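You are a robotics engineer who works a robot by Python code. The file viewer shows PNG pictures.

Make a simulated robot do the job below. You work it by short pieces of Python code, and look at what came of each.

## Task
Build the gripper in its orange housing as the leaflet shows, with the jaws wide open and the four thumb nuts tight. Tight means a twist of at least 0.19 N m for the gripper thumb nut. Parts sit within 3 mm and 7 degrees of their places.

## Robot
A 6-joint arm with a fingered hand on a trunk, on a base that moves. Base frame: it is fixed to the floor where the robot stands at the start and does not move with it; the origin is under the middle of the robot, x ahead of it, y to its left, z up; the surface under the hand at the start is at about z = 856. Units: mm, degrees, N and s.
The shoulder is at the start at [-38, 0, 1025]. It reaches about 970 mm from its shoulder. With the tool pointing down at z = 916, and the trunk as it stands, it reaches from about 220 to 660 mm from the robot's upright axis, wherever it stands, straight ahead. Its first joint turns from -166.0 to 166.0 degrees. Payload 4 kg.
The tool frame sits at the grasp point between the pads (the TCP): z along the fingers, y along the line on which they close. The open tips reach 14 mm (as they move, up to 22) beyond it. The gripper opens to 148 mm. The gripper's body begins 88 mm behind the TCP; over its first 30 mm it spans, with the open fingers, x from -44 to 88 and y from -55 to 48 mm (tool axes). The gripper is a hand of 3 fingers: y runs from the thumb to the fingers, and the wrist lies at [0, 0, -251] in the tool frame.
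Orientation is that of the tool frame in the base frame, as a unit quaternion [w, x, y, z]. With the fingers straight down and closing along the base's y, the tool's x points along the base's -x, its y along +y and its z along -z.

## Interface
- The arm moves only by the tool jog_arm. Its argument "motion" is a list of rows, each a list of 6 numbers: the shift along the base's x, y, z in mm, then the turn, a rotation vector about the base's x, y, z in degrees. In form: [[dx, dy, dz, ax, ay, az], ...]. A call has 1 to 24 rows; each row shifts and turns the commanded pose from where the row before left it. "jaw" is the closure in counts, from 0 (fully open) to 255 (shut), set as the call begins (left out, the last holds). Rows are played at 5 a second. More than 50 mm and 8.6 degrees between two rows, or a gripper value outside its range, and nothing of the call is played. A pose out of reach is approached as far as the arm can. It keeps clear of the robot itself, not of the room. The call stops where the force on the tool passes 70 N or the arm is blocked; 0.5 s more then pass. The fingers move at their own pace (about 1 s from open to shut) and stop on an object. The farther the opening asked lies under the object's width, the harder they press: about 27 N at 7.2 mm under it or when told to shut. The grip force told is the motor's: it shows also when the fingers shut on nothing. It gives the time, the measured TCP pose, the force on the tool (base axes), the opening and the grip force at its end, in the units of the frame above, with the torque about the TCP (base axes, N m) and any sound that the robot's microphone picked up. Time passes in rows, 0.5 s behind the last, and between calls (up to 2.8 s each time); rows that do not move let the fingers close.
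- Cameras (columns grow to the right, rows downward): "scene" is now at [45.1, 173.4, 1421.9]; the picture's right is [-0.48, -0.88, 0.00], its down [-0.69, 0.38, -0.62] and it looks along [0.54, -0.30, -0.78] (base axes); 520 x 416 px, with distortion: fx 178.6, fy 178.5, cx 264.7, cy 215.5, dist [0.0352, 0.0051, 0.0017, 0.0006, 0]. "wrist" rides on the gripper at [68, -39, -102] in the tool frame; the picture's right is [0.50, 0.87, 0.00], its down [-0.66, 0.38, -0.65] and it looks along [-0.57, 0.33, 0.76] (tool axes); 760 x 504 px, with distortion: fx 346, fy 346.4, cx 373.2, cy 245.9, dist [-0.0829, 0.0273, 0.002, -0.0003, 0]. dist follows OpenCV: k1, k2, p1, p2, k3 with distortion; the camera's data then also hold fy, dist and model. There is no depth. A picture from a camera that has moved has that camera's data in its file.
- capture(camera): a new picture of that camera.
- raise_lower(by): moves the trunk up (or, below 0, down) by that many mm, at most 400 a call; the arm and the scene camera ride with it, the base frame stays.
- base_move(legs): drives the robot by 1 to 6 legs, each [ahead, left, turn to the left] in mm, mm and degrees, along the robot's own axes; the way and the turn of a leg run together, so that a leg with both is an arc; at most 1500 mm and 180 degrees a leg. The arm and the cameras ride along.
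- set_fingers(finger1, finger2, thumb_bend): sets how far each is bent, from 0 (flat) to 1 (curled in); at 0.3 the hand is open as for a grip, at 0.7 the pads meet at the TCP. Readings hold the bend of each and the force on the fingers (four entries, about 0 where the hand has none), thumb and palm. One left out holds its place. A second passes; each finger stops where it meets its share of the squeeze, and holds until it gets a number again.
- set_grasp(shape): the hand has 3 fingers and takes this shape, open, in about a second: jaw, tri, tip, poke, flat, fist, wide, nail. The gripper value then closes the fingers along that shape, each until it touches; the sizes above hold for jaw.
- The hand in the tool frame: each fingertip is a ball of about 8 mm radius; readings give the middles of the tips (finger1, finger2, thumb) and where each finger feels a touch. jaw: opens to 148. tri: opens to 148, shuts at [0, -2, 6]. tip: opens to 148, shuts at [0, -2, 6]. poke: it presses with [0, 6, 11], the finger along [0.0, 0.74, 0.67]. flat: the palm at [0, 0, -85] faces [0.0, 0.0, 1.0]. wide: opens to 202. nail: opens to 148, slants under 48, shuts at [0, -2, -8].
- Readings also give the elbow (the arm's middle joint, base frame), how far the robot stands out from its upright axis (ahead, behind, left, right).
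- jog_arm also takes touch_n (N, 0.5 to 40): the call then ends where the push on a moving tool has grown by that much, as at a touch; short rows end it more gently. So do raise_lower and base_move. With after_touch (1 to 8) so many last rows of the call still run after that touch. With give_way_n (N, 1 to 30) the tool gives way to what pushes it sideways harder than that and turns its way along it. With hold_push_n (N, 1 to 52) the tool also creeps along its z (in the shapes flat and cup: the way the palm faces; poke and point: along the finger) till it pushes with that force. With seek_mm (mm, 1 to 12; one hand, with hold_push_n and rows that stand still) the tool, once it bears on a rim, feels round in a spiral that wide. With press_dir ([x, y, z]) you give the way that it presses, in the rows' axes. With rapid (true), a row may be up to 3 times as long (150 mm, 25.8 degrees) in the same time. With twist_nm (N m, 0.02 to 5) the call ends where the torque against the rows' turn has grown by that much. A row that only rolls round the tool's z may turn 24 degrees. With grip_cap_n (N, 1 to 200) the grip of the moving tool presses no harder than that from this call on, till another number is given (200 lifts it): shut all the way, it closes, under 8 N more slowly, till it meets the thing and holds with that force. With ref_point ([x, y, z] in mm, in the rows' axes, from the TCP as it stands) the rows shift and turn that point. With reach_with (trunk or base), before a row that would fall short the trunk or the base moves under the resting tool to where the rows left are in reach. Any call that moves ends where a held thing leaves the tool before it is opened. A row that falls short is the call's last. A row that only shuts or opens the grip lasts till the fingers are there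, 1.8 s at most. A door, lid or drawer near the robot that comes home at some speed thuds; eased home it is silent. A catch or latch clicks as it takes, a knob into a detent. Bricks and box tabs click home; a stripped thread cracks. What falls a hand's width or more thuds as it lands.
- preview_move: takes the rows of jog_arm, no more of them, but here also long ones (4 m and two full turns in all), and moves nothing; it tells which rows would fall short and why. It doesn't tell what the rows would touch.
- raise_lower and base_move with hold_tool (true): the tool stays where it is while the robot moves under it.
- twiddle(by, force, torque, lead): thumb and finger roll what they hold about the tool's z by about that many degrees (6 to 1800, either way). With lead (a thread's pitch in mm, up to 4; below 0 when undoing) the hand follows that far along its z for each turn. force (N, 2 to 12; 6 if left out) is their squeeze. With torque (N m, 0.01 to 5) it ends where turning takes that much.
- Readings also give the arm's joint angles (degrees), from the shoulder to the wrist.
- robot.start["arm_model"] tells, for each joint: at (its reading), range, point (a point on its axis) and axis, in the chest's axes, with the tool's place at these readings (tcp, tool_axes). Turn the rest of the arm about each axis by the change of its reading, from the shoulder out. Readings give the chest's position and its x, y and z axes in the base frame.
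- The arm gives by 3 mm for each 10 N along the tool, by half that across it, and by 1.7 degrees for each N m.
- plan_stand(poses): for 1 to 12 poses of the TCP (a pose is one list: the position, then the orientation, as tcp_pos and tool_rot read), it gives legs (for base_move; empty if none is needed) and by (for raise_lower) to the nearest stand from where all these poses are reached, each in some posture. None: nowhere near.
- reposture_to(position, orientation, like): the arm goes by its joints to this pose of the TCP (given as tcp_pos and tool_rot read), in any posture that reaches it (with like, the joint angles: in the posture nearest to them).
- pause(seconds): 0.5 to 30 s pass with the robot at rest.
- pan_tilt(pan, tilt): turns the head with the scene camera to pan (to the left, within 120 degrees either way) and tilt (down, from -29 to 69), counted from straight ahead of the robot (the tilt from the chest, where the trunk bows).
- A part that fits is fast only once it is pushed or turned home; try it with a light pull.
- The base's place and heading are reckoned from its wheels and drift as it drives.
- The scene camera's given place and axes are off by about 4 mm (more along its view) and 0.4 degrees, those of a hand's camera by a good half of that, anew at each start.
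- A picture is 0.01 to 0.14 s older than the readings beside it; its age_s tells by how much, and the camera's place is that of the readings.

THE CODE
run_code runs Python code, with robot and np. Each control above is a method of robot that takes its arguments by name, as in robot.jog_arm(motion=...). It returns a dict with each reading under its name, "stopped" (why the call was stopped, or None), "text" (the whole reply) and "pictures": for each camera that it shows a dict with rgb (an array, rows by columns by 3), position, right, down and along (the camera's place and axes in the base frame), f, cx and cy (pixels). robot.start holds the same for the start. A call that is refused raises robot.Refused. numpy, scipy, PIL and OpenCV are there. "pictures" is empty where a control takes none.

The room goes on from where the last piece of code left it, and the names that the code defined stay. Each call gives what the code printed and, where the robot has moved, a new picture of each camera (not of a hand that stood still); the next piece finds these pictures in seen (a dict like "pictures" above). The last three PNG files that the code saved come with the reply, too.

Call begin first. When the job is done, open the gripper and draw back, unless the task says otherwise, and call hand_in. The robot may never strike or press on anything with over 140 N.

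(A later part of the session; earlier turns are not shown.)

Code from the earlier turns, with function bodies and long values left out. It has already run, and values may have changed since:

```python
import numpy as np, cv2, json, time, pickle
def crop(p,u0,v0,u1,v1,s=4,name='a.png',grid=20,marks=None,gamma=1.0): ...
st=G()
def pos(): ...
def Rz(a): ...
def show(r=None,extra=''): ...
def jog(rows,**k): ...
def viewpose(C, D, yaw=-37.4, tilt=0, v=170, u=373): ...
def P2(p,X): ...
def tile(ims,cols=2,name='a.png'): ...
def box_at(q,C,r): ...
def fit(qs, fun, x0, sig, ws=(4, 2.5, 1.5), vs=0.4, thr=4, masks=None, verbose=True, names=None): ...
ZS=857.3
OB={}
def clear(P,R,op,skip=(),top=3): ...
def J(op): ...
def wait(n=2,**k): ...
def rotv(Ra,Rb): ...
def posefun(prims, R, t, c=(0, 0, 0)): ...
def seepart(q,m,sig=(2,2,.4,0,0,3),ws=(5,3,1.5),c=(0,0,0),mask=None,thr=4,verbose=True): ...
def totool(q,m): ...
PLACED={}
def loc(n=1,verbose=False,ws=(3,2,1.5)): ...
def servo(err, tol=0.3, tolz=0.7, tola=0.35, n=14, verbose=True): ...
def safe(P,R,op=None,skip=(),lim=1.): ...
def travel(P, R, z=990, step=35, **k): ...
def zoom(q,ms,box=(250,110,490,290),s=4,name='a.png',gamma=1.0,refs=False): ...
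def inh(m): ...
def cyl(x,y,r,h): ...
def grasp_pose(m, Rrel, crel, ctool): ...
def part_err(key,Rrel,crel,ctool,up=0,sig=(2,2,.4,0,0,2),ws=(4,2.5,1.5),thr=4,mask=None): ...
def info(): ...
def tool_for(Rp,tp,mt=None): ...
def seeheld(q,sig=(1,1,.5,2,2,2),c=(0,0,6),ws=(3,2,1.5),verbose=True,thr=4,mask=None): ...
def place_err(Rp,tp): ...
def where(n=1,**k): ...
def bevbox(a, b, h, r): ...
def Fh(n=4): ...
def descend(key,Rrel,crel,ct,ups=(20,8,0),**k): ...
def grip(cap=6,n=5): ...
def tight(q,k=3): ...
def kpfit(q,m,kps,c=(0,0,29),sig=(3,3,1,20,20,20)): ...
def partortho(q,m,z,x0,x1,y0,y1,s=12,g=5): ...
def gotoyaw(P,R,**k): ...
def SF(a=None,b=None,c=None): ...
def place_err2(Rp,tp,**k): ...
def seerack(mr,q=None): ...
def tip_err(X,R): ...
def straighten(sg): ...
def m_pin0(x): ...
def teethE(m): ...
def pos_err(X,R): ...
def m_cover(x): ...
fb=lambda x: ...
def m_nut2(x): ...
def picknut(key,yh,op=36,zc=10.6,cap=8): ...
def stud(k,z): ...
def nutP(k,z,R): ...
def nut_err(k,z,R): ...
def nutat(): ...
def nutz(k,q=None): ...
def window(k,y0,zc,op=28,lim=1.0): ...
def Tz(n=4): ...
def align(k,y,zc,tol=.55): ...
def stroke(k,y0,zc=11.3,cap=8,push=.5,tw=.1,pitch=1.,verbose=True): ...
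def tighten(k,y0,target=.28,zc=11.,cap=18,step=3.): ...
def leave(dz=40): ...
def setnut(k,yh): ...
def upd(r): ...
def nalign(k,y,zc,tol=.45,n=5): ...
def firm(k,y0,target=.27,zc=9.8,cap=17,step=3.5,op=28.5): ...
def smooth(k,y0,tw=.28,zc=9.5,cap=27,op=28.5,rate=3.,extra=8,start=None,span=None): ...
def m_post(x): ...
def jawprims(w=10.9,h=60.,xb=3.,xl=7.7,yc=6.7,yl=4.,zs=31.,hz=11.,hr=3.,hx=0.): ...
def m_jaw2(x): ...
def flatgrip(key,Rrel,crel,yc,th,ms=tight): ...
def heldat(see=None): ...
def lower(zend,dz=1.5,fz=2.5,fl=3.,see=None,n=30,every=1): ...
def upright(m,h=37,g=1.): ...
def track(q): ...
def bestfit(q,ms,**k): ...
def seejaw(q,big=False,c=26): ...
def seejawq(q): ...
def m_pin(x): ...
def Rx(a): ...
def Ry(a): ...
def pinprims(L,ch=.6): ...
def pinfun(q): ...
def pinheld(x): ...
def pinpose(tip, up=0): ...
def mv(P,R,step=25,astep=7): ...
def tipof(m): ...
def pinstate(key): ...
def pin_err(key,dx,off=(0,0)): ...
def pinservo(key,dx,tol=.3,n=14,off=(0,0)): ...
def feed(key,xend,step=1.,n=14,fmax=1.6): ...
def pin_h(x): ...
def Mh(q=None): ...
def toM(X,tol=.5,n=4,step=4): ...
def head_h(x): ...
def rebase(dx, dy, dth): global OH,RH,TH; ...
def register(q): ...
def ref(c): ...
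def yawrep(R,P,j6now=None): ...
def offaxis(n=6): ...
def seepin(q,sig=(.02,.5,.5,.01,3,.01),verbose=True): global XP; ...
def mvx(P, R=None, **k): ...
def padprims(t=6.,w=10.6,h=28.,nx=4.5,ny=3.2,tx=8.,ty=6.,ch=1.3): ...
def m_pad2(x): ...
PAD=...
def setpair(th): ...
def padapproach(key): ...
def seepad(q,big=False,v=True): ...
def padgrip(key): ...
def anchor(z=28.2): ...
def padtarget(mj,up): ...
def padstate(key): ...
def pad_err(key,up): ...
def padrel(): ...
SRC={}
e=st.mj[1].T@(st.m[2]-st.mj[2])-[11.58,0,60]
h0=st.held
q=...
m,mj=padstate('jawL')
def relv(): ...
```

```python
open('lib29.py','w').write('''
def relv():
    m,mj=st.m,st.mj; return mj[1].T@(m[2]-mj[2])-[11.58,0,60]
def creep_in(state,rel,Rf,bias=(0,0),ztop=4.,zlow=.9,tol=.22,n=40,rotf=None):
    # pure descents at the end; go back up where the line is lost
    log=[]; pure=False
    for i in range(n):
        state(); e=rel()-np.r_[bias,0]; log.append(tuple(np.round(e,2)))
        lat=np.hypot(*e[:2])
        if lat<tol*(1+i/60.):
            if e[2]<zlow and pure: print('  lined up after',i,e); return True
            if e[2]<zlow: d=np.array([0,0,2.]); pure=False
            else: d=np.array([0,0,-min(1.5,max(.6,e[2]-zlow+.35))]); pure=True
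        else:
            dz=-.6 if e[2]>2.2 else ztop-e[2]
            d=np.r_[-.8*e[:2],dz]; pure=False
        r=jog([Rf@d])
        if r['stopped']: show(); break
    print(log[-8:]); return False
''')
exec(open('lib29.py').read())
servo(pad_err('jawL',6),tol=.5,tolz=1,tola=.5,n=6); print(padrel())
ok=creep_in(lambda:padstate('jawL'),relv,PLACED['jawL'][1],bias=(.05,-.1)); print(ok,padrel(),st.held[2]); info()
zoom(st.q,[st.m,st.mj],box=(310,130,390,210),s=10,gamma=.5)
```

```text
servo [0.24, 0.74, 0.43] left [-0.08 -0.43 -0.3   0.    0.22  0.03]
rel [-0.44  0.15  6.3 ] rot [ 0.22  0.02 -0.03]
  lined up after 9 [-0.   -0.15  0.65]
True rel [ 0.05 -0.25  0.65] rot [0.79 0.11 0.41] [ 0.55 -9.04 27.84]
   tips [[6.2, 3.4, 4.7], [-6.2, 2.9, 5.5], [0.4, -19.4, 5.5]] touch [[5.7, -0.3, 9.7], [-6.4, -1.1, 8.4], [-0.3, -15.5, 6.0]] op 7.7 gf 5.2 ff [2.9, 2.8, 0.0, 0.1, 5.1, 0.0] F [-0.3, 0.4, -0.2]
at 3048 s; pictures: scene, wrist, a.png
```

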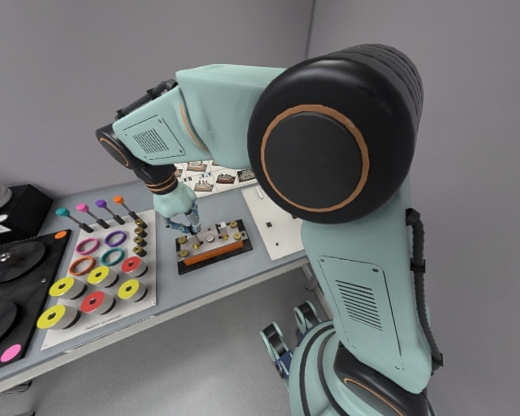

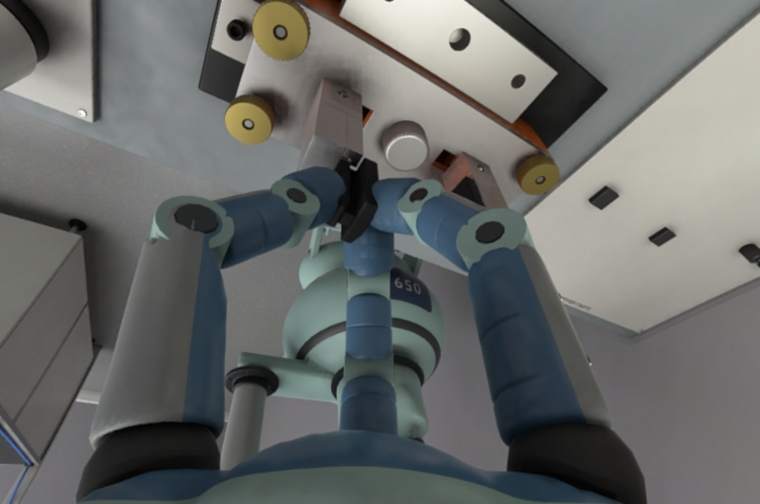

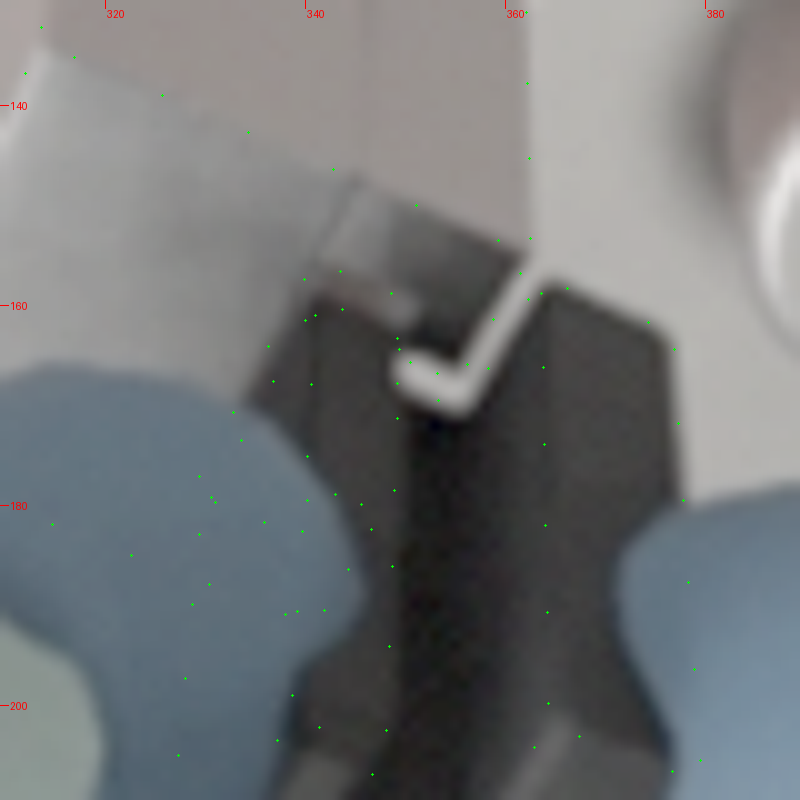

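```python
h0=st.held; ims=[]
for i in range(6):
    r=jog([[0,0,-1.3 if i<3 else -2]]); F=st.r['contact_force']; padstate('jawL'); d=st.held[2]-h0[2]; rv=rotv(st.held[1],h0[1])
    print(padrel(),'F',F,'slip',d,rv)
    ims.append(zoom(st.q,[st.m,st.mj],box=(310,130,390,210),s=6,gamma=.5,name=None))
    if F[2]>1.8 or np.linalg.norm(rv)>2 or r['stopped']: break
info(); tile(ims,3,'a.png')
```

```text
rel [ 0.14 -0.42 -0.49] rot [-0.05 -0.17  0.02] F [-0.6, 1.2, 0.7] slip [-0.14  0.08  0.02] [-0.25 -0.86  0.37]
rel [ 0.13  0.01 -1.32] rot [ 1.78  0.19 -0.02] F [-0.1, 0.2, 0.7] slip [ 0.38 -0.18 -0.05] [0.02 0.97 0.27]
rel [-1.62  0.02 -2.52] rot [3.18 3.7  0.39] F [0.4, -0.2, 1.0] slip [-0.   -1.17 -0.1 ] [ 3.55  2.21 -0.39]
   tips [[7.1, 2.2, 4.7], [-6.5, 3.7, 4.7], [0.1, -19.2, 5.4]] touch [[4.9, -2.4, 10.2], [-4.8, -0.6, 9.1], [0.6, -15.9, 5.7]] op 6.9 gf 5.3 ff [2.9, 2.7, 0.0, 0.0, 4.2, 0.0] F [0.4, -0.2, 1.0]
at 3050 s; pictures: scene, wrist, a.png
```

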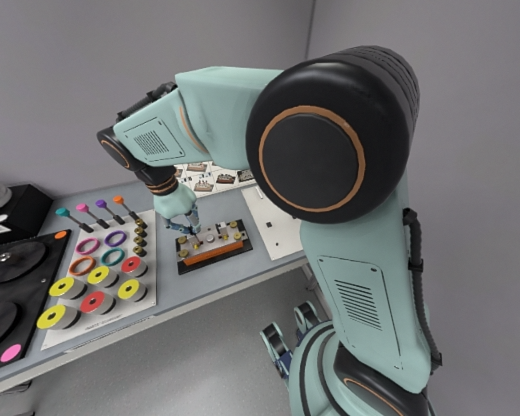

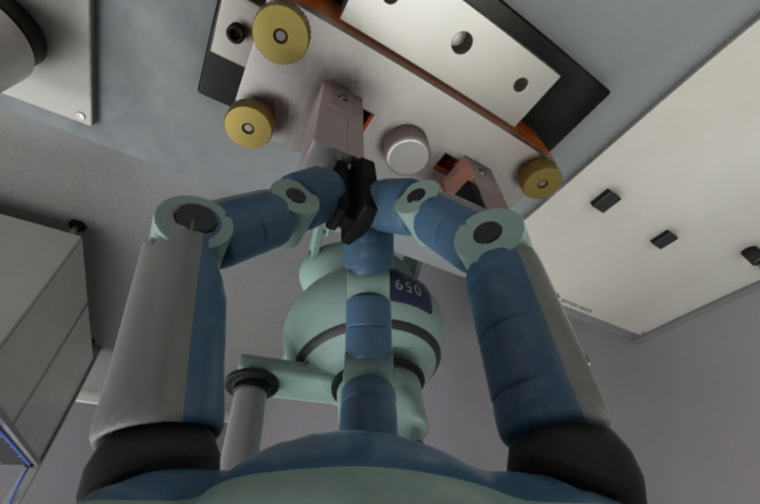

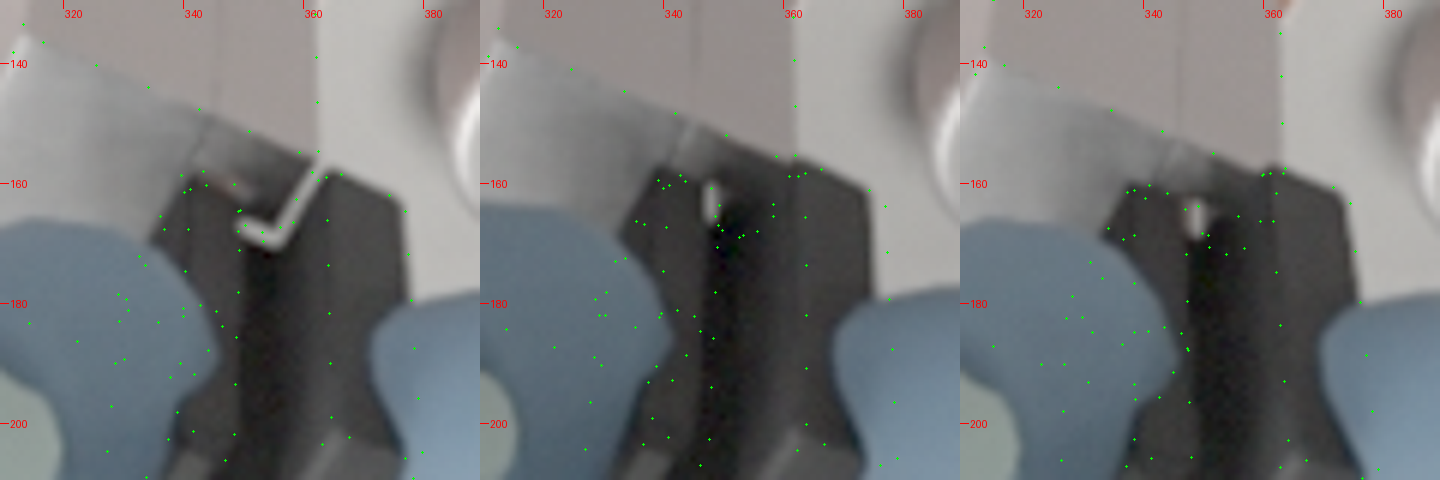

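```python
r=jog([[0,0,2]]*3+[[0]*6]); show(); info()
h0=st.held
for i in range(2):
    q=snap(3); m=seeheld(q,sig=(3,3,3,5,5,5),c=(0,0,14),ws=(4,3,2,1.5),mask=tight(q),thr=3); print(st.held[2],rotv(st.held[1],h0[1]))
zoom(q,[m],box=(290,100,450,260),s=5,gamma=.6,name='b.png')
mvx([pos()[0],pos()[1],1025],None,step=8)
for k in ('bar1','bar2','hold1','hold2','fit1'): print(k,OB[k][2])
mvx([450,-140,1025],None,step=20); mvx([450,-140,950],None,step=15); wait(1); info()
q=snap(3); m=seeheld(q,sig=(3,3,3,5,5,5),c=(0,0,14),ws=(4,3,2,1.5),mask=tight(q),thr=3); print(st.held[2],st.held[1])
g=np.array([[x,y,ZS] for x in range(380,541,20) for y in range(-220,-59,20)])
crop(q,130,0,630,330,s=2.5,marks=P2(q,g))
print(P2(q,np.array([[460,-140,ZS],[500,-140,ZS],[460,-100,ZS]])))
```

```text
t=3051 P [406.7, 216.3, 1003.1] yaw 172.8 z [-0.085, -0.075, -0.994] F [-0.6, -0.2, 0.0] T [0.0, -0.01, -0.02] op 7.5 gf 4.2 ff [2.3, 2.1, 0.0, 0.0, 3.6, 0.1]  
   tips [[6.0, 0.5, 5.1], [-5.3, 1.6, 5.1], [0.2, -20.9, 6.2]] touch [[5.2, -2.8, 11.0], [-4.9, -1.9, 10.0], [-0.3, -17.9, 7.2]] op 7.5 gf 4.2 ff [2.3, 2.1, 0.0, 0.0, 3.6, 0.1] F [-0.6, -0.2, 0.0]
  fit  [-0.36  0.26 -0.92  1.92  0.71  0.89] +- [0.75 0.26 1.11 0.4  0.69 0.97] n=19 in=14 med=0.16
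[ -0.03 -10.95  28.62] [ 1.74 -0.86 -1.11]
  fit  [-0.38 -0.14 -0.67  0.1   0.07 -0.15] +- [0.81 0.28 1.24 0.41 0.56 0.97] n=18 in=13 med=0.16
[ -0.36 -10.85  29.32] [ 1.84 -0.95 -0.97]
bar1 [566.4  -75.76 857.3 ]
bar2 [ 550.75 -196.8   857.3 ]
hold1 [ 404.27 -261.13  856.99]
hold2 [ 397.61 -315.52  856.97]
fit1 [ 472.13 -271.53  857.3 ]
   tips [[6.0, 0.5, 5.1], [-5.3, 1.6, 5.1], [0.0, -21.1, 7.5]] touch [[5.1, -2.0, 10.2], [-4.8, -1.4, 8.9], [0.1, -17.6, 6.8]] op 7.3 gf 3.8 ff [2.4, 2.0, 0.1, 0.0, 3.5, 0.1] F [-0.01, -0.32, 0.45]
  fit  [ 2.42  1.46  3.08 -4.72  1.96 -0.41] +- [0.6  0.19 0.8  0.28 0.76 0.44] n=34 in=25 med=0.20
[  1.29 -11.13  26.14] [[ 0.06  0.99 -0.08]
 [ 0.99 -0.05  0.09]
 [ 0.09 -0.09 -0.99]]
[[370.85  92.87]
 [402.27  18.39]
 [300.09  65.76]]
at 3058 s; pictures: scene, wrist, b.png, a.png
```

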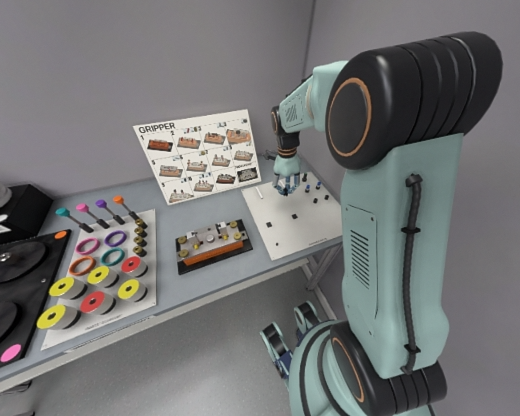

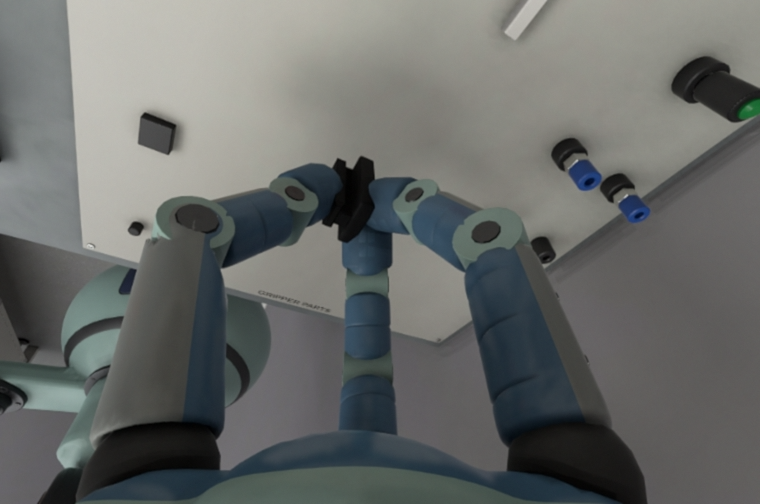

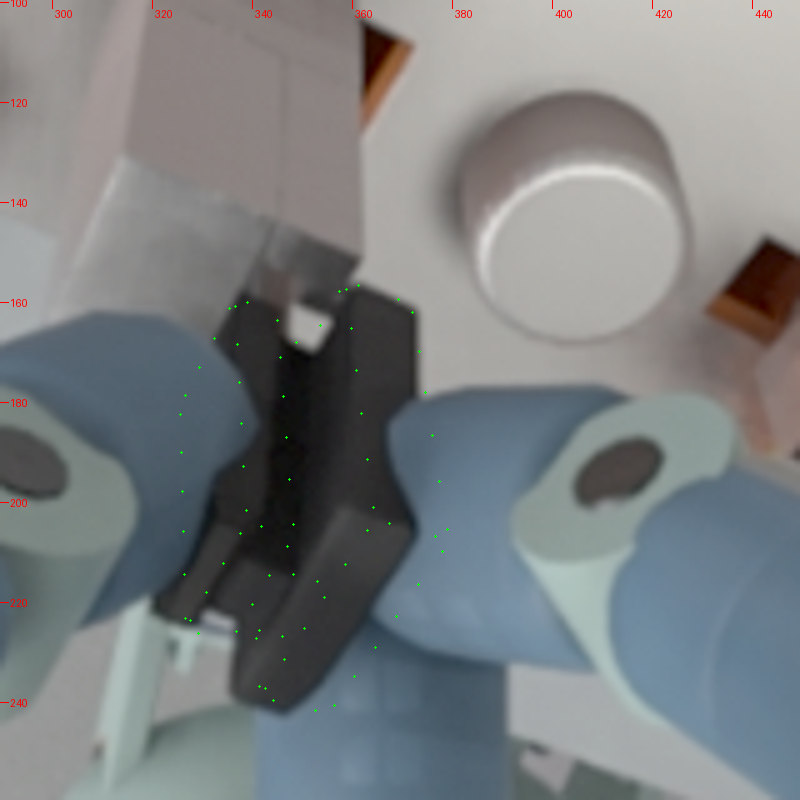

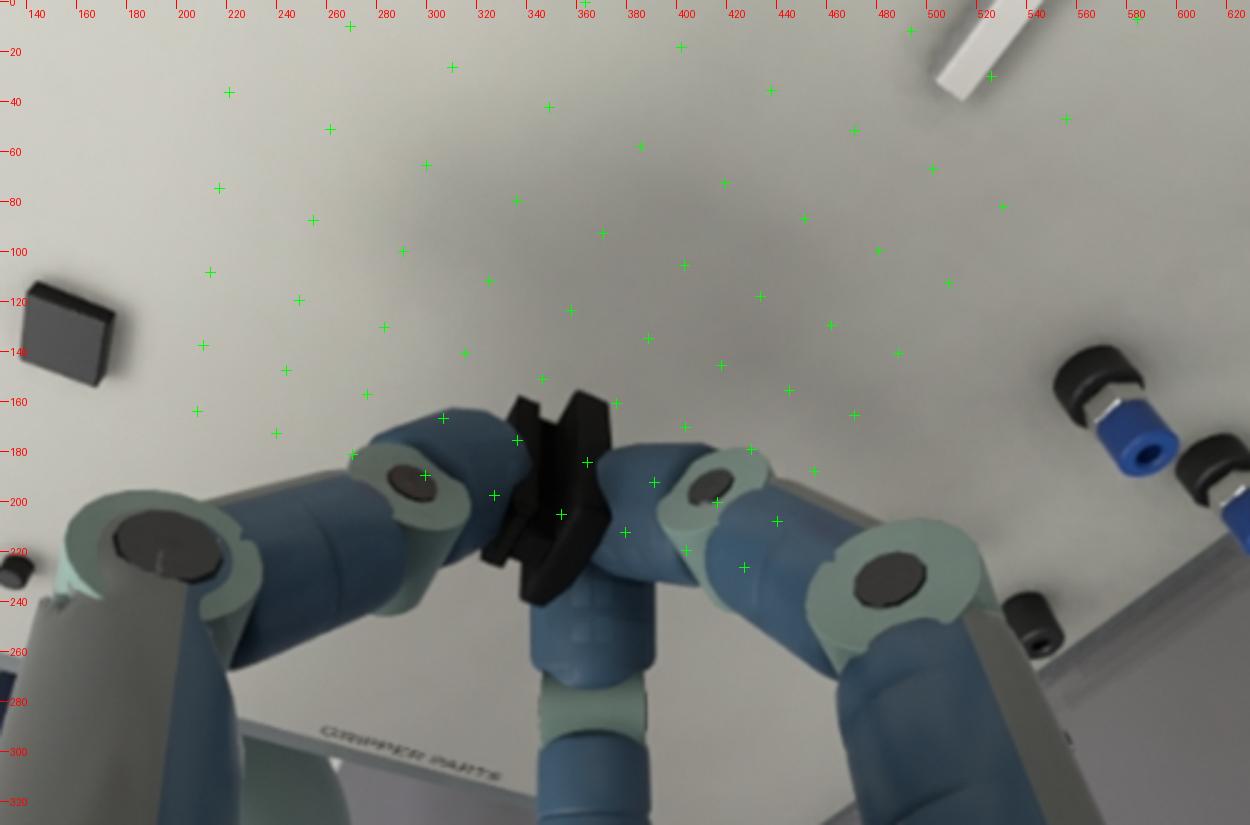

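```python
for i in range(2):
    q=snap(3); m=seeheld(q,sig=(3,3,3,5,5,5),c=(0,0,14),ws=(4,3,2,1.5),mask=tight(q),thr=3)
print(st.held[2],st.held[1][:,2])
zoom(q,[m],box=(290,120,450,280),s=5,gamma=.6,name='b.png')
Rp=Rz(np.degrees(np.arctan2(m[1][1,0],m[1][0,0])))
P,R=tool_for(Rp,[450,-140,ZS+8]); mvx(P,R,step=10); wait(1)
def err():
    q=snap(1); m=seeheld(q,sig=(.5,.5,.1,1,1,1),c=(0,0,14),ws=(3,2,1.5),mask=tight(q),thr=3,verbose=False); st.q=q; st.m=m
    P,R=tool_for(Rp,[450,-140,ZS+2.5]); d=P-q['P']; d[:2]=0; return d,rotv(R,q['R'])
servo(err,tol=2,tolz=.6,tola=.8,n=5); print(st.m[2],st.m[1][:,2],st.held[2]); info()
ims=[]
for i in range(4):
    r=jog([[0,0,-1]]); q=snap(1); m=seeheld(q,sig=(1,1,1,2,2,2),c=(0,0,14),ws=(3,2,1.5),mask=tight(q),thr=3,verbose=False); print(m[2]-[0,0,ZS],m[1][:,2],st.held[2],st.r['contact_force'],st.r['grip_force'])
    ims.append(crop(q,310,130,400,250,s=4,name=None,gamma=.6))
    if m[2][2]<ZS+.2: break
tile(ims,4,'a.png')
```

```text
fit  [ 0.75  0.22  1.03 -0.2   0.69  0.12] +- [0.61 0.19 0.79 0.28 0.79 0.42] n=33 in=25 med=0.18
  fit  [ 0.29  0.07  0.36 -0.07  0.35  0.05] +- [0.59 0.18 0.76 0.27 0.76 0.4 ] n=34 in=26 med=0.17
[  1.93 -11.33  24.68] [-0.07  0.09 -0.99]
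  servo [0.0, 0.0, 0.0] left [ 0.    0.   -0.36  0.09  0.07 -0.27]
[ 450.9  -140.75  860.15] [-0.  0.  1.] [  2.   -11.49  24.67]
   tips [[6.0, 0.5, 5.1], [-5.3, 1.6, 5.1], [0.0, -21.1, 7.5]] touch [[6.2, -2.3, 10.9], [-5.2, -1.5, 9.6], [0.6, -18.7, 7.6]] op 7.3 gf 4.1 ff [2.4, 2.1, 0.1, 0.0, 3.5, 0.0] F [1.1, -0.6, 0.1]
[ 450.73 -140.98    1.13] [-0.01  0.    1.  ] [  1.9  -11.45  24.96] [-0.4, -0.3, 0.1] 3.8
[ 449.95 -140.83    0.16] [-0.01 -0.    1.  ] [  1.82 -11.42  25.16] [0.2, 0.2, 0.1] 4.0
at 3063 s; pictures: scene, wrist, b.png, a.png
```

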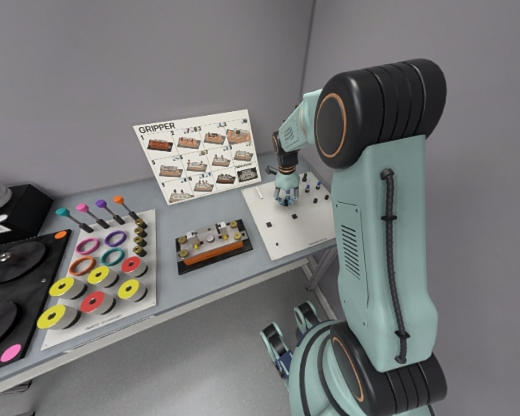

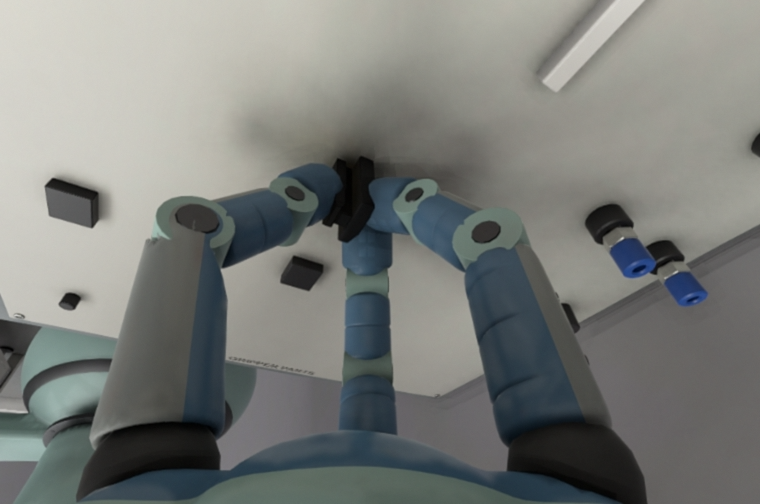

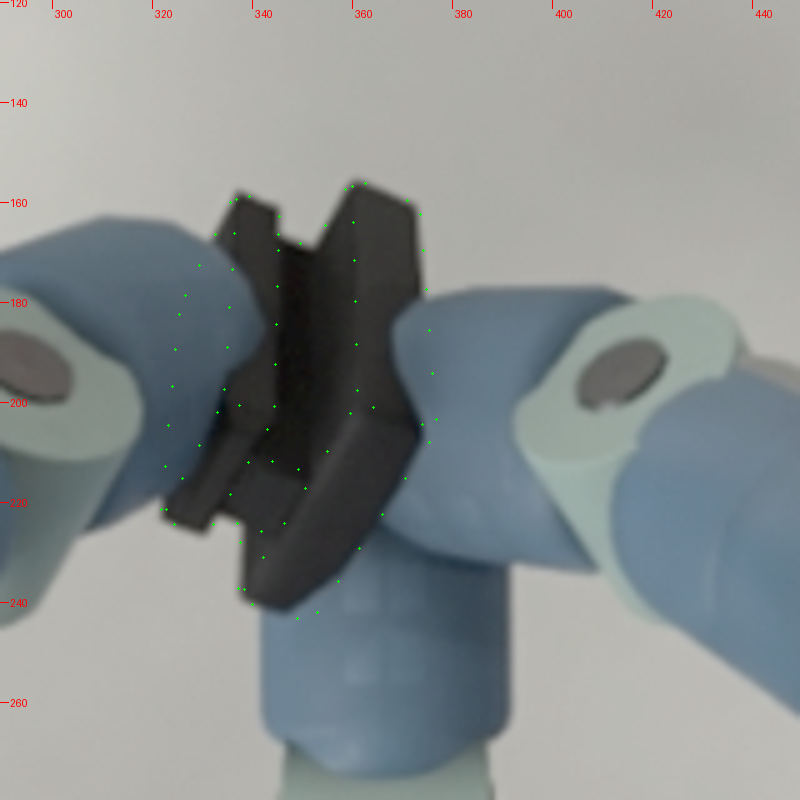

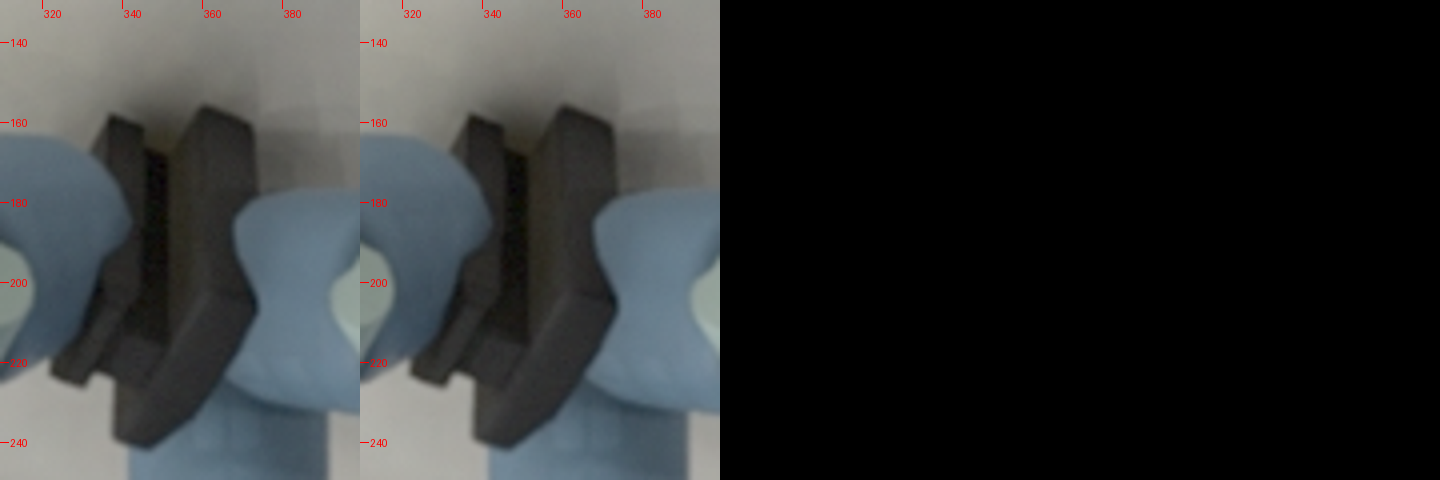

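```python
jog([[0,0,-.5]])
SF(.675,.675,.58); wait(2); info()
q=snap(3); m=seepart(q,(PAD,Rp,np.array([m[2][0],m[2][1],ZS])),sig=(3,3,.3,0,0,5),ws=(8,4,2,1.5),mask=tight(q)); print(m[2],totool(q,m)[2]); OB['padA']=m; st.held=None
zoom(q,[m],box=(290,120,450,280),s=5,gamma=.6)
```

```text
tips [[11.4, 5.4, 6.4], [-12.3, 6.9, 5.5], [-0.1, -31.2, 6.5]] touch None op 25.2 gf 0.1 ff [0.0, 0.0, 0.1, 0.0, 0.1, 0.1] F [0.53, -0.2, 0.31]
  fit  [ 0.84  0.2   0.17  0.    0.   -0.33] +- [0.19 0.07 0.23 0.   0.   0.3 ] n=41 in=36 med=0.17
[ 450.79 -140.63  857.47] [  1.82 -11.48  23.88]
at 3065 s; pictures: scene, wrist, a.png
```

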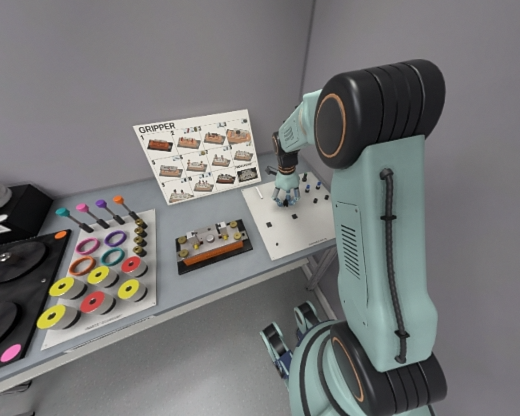

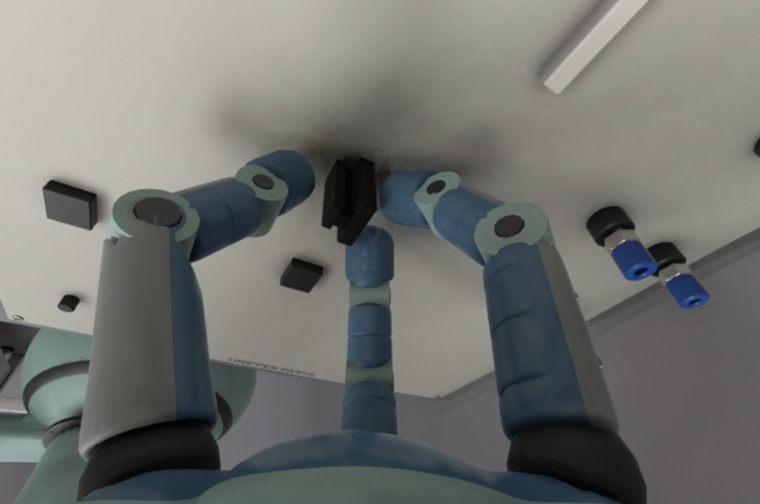

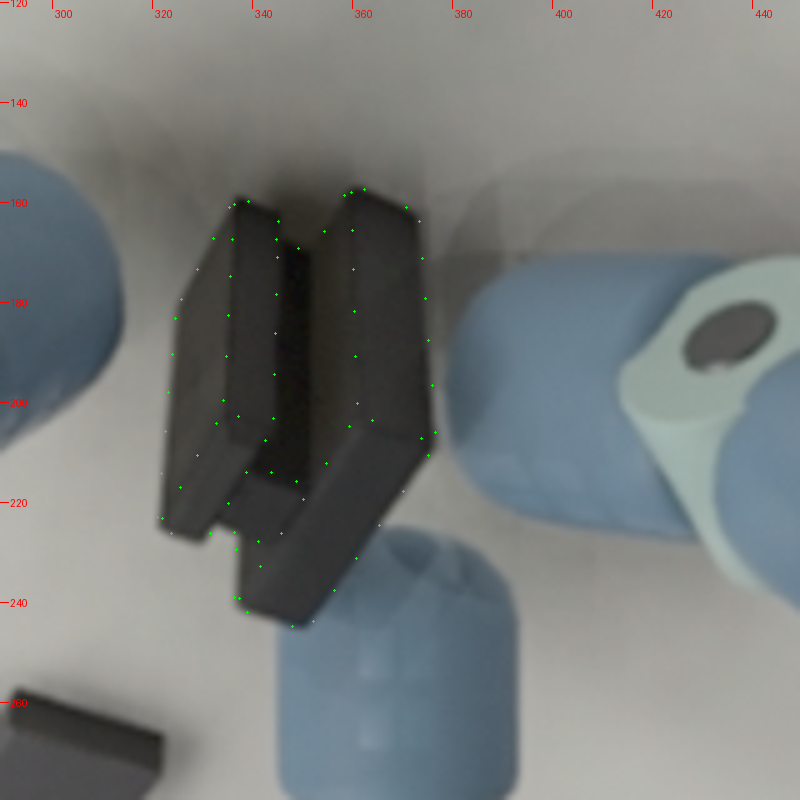

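```python
mv(pos()+[0,0,35],None,step=8); wait(4,jaw=J(70),grip_cap_n=8)
qs=[]; C=OB['padA'][2]+[0,0,14]
for yaw,D,tilt in [(-187,165,0),(-187,200,0),(-140,170,0),(-100,170,0),(-60,170,0),(-20,170,0),(-100,190,-12),(-225,170,0),(-240,185,0),(-187,175,0)]:
    P,R=viewpose(C,D,yaw,tilt,150,373)
    c=clear(P,R,70); 
    if c[0][1]<8: print('skip',yaw,c); continue
    r=gotoyaw(P,R); assert not r['stopped']; wait(1); qs.append(snap(2))
f=posefun(*OB['padA'],c=(0,0,14))
x,cs=fit(qs,f,np.zeros(6),(3,3,3,0,0,3),ws=(5,3,2),vs=0,masks=[tight(q) for q in qs],thr=4,verbose=True); m=f(x); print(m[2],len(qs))
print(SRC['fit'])
tile([zoom(q,[m],box=box_at(q,C,24),s=3,gamma=.6,name=None) for q in qs],5,'a.png')
```

```text
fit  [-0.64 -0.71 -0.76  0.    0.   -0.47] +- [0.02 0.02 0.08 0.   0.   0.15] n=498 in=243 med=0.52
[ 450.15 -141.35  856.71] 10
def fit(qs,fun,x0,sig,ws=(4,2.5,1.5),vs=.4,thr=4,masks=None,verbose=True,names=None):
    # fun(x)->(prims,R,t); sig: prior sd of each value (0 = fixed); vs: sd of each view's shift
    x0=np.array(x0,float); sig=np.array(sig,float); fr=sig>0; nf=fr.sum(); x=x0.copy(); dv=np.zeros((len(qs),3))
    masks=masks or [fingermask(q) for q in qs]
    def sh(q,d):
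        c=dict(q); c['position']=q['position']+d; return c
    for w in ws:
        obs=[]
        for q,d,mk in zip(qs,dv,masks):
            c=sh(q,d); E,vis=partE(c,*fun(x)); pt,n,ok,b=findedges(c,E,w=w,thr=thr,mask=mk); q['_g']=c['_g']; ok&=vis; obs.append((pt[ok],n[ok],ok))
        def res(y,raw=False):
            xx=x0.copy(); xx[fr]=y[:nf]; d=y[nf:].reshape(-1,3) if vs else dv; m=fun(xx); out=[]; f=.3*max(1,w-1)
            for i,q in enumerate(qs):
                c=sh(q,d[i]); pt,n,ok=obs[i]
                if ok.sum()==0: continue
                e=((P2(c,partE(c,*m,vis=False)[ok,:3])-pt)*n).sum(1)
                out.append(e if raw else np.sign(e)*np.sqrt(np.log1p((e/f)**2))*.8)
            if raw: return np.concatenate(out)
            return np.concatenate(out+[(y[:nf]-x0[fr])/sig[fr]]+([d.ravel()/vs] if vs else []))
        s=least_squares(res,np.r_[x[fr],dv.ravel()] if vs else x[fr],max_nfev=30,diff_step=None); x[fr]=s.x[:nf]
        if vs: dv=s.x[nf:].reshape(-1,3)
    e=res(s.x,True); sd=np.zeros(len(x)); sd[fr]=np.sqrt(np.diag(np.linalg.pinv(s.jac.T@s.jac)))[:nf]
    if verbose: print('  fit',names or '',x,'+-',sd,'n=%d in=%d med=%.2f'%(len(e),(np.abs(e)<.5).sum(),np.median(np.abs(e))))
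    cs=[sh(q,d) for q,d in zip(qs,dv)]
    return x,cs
at 3087 s; pictures: scene, wrist, a.png
```

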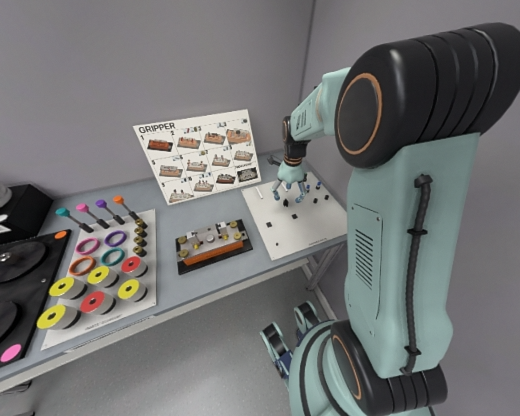

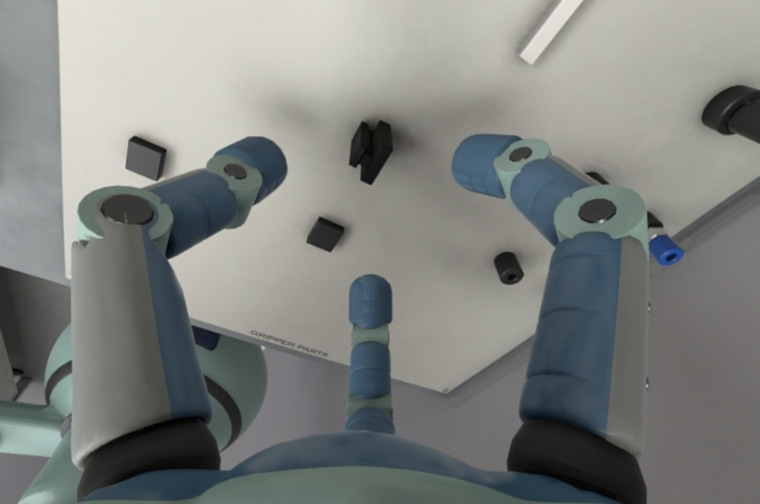

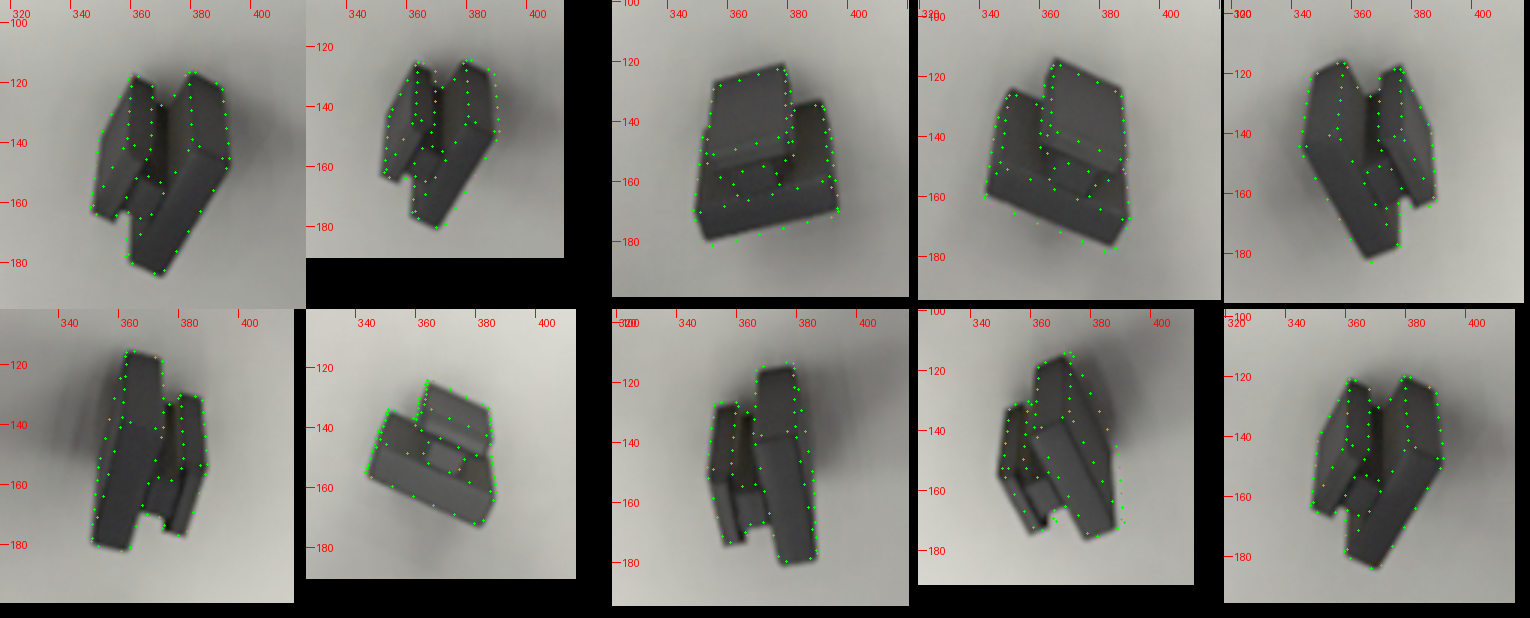

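```python
QP=qs; m0=m
def padp(t=6.2,wp=10.8,h=28.5,ln=4.37,wn=3.33,lh=8.15,wh=6.27,h0=.9,h1=27.5,n0=0,n1=None):
    return [('b',[0,-wp,0],[t,wp,h],(2,6,6)),('b',[-ln,-wn,n0],[0,wn,n1 or h],(2,0,0)),('b',[-lh,-wh,h0],[-ln,wh,h1],(1,4,6))]
def f(x): return padp(*x[4:]),Rz(x[3])@m0[1],m0[2]+x[:3]
x0=np.r_[0,0,0,0,6.2,10.8,28.5,4.37,3.33,8.15,6.27,.9,27.5]
mk=[tight(q) for q in qs]
x,cs=fit(qs,f,x0,[2,2,2,2]+[0]*9,ws=(4,3,2,1.5),vs=.6,masks=mk,thr=4); print(f(x)[2]); m1=f(x)
x2,cs=fit(qs,f,x,[2,2,2,2]+[1]*9,ws=(4,3,2,1.5),vs=.6,masks=mk,thr=4); print(f(x2)[2])
print([np.round(c['position']-q['position'],1) for c,q in zip(cs,qs)])
tile([crop(qs[i],*box_at(qs[i],C,20),s=7,gamma=.45,name=None,grid=0) for i in (0,2,3,4,5,7)],3,'a.png')
```

```text
fit  [-0.05  0.4   0.57 -0.1   6.2  10.8  28.5   4.37  3.33  8.15  6.27  0.9  27.5 ] +- [0.2  0.19 0.26 0.11 0.   0.   0.   0.   0.   0.   0.   0.   0.  ] n=512 in=414 med=0.19
[ 450.11 -140.95  857.28]
  fit  [-0.13  0.28 -0.42 -0.14  6.16 10.69 29.33  4.45  3.26  8.31  6.29  1.57 27.86] +- [0.2  0.2  0.54 0.11 0.05 0.04 0.19 0.06 0.07 0.05 0.04 0.22 0.21] n=519 in=427 med=0.15
[ 450.02 -141.06  856.29]
[array([-0.1,  0.6, -0.2]), array([ 0.3, -0.3,  0. ]), array([-0.6, -0.7, -0.1]), array([ 0.2, -0.6,  0.3]), array([0.1, 0.1, 0.6]), array([ 0.1,  0.5, -0.2]), array([-0.2,  0.6, -0.4]), array([ 0.3,  0.3, -0.4]), array([-0.1, -0.9,  0.1]), array([-0. ,  0.4,  0.3])]
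at 3087 s; pictures: a.png
```

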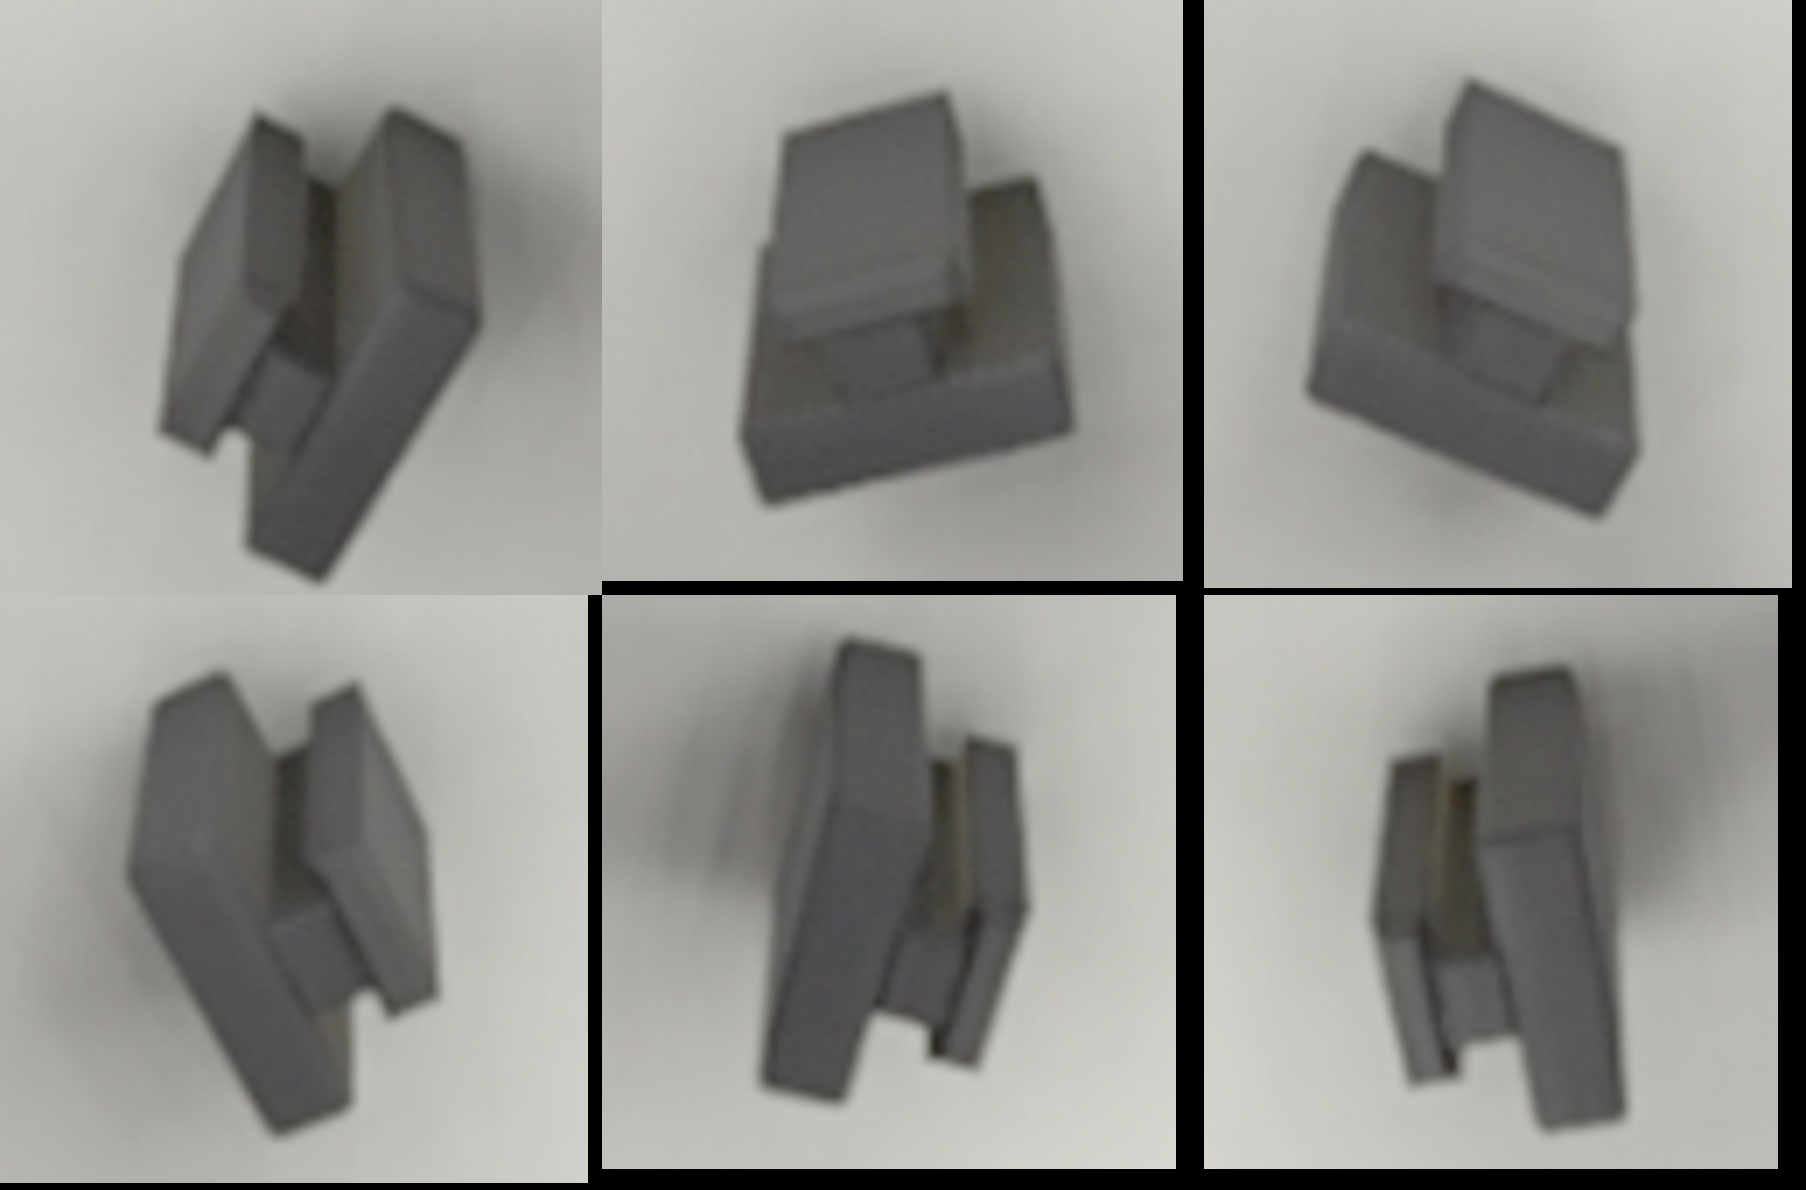

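```python
def padp(t=6.2,wp=10.7,h=29.3,ln=4.45,wn=3.26,lh=8.3,wh=6.29,h0=1.5,h1=27.9,n0=1.5,n1=27.8):
    return [('b',[0,-wp,0],[t,wp,h],(2,6,6)),('b',[-ln,-wn,n0],[0,wn,n1],(2,0,0)),('b',[-lh,-wh,h0],[-ln,wh,h1],(1,4,6))]
m0=(None,m1[1],np.array([450.05,-141.0,ZS]))
x0=np.r_[0,0,0,0,6.2,10.7,29.3,4.45,3.26,8.3,6.29,1.5,27.9,1.5,27.8]
x3,cs=fit(qs,f,x0,[2,2,.35,2]+[1]*11,ws=(4,3,2,1.5),vs=.5,masks=mk,thr=3); mP=f(x3); print(mP[2])
PAD0=PAD; PAD=mP[0]; OB['padA']=mP
tile([zoom(c,[mP],box=box_at(c,C,20),s=6,gamma=.5,name=None) for c in [cs[i] for i in (0,2,3,4,5,7)]],3,'a.png')
```

```text
fit  [ 0.03 -0.01 -0.37 -0.03  6.15 10.68 29.07  4.47  2.98  8.3   6.29  1.47 27.57 -0.91 29.69] +- [0.17 0.17 0.28 0.11 0.04 0.03 0.16 0.05 0.05 0.04 0.04 0.21 0.19 0.3  0.17] n=557 in=459 med=0.17
[ 450.08 -141.01  856.93]
at 3087 s; pictures: a.png
```

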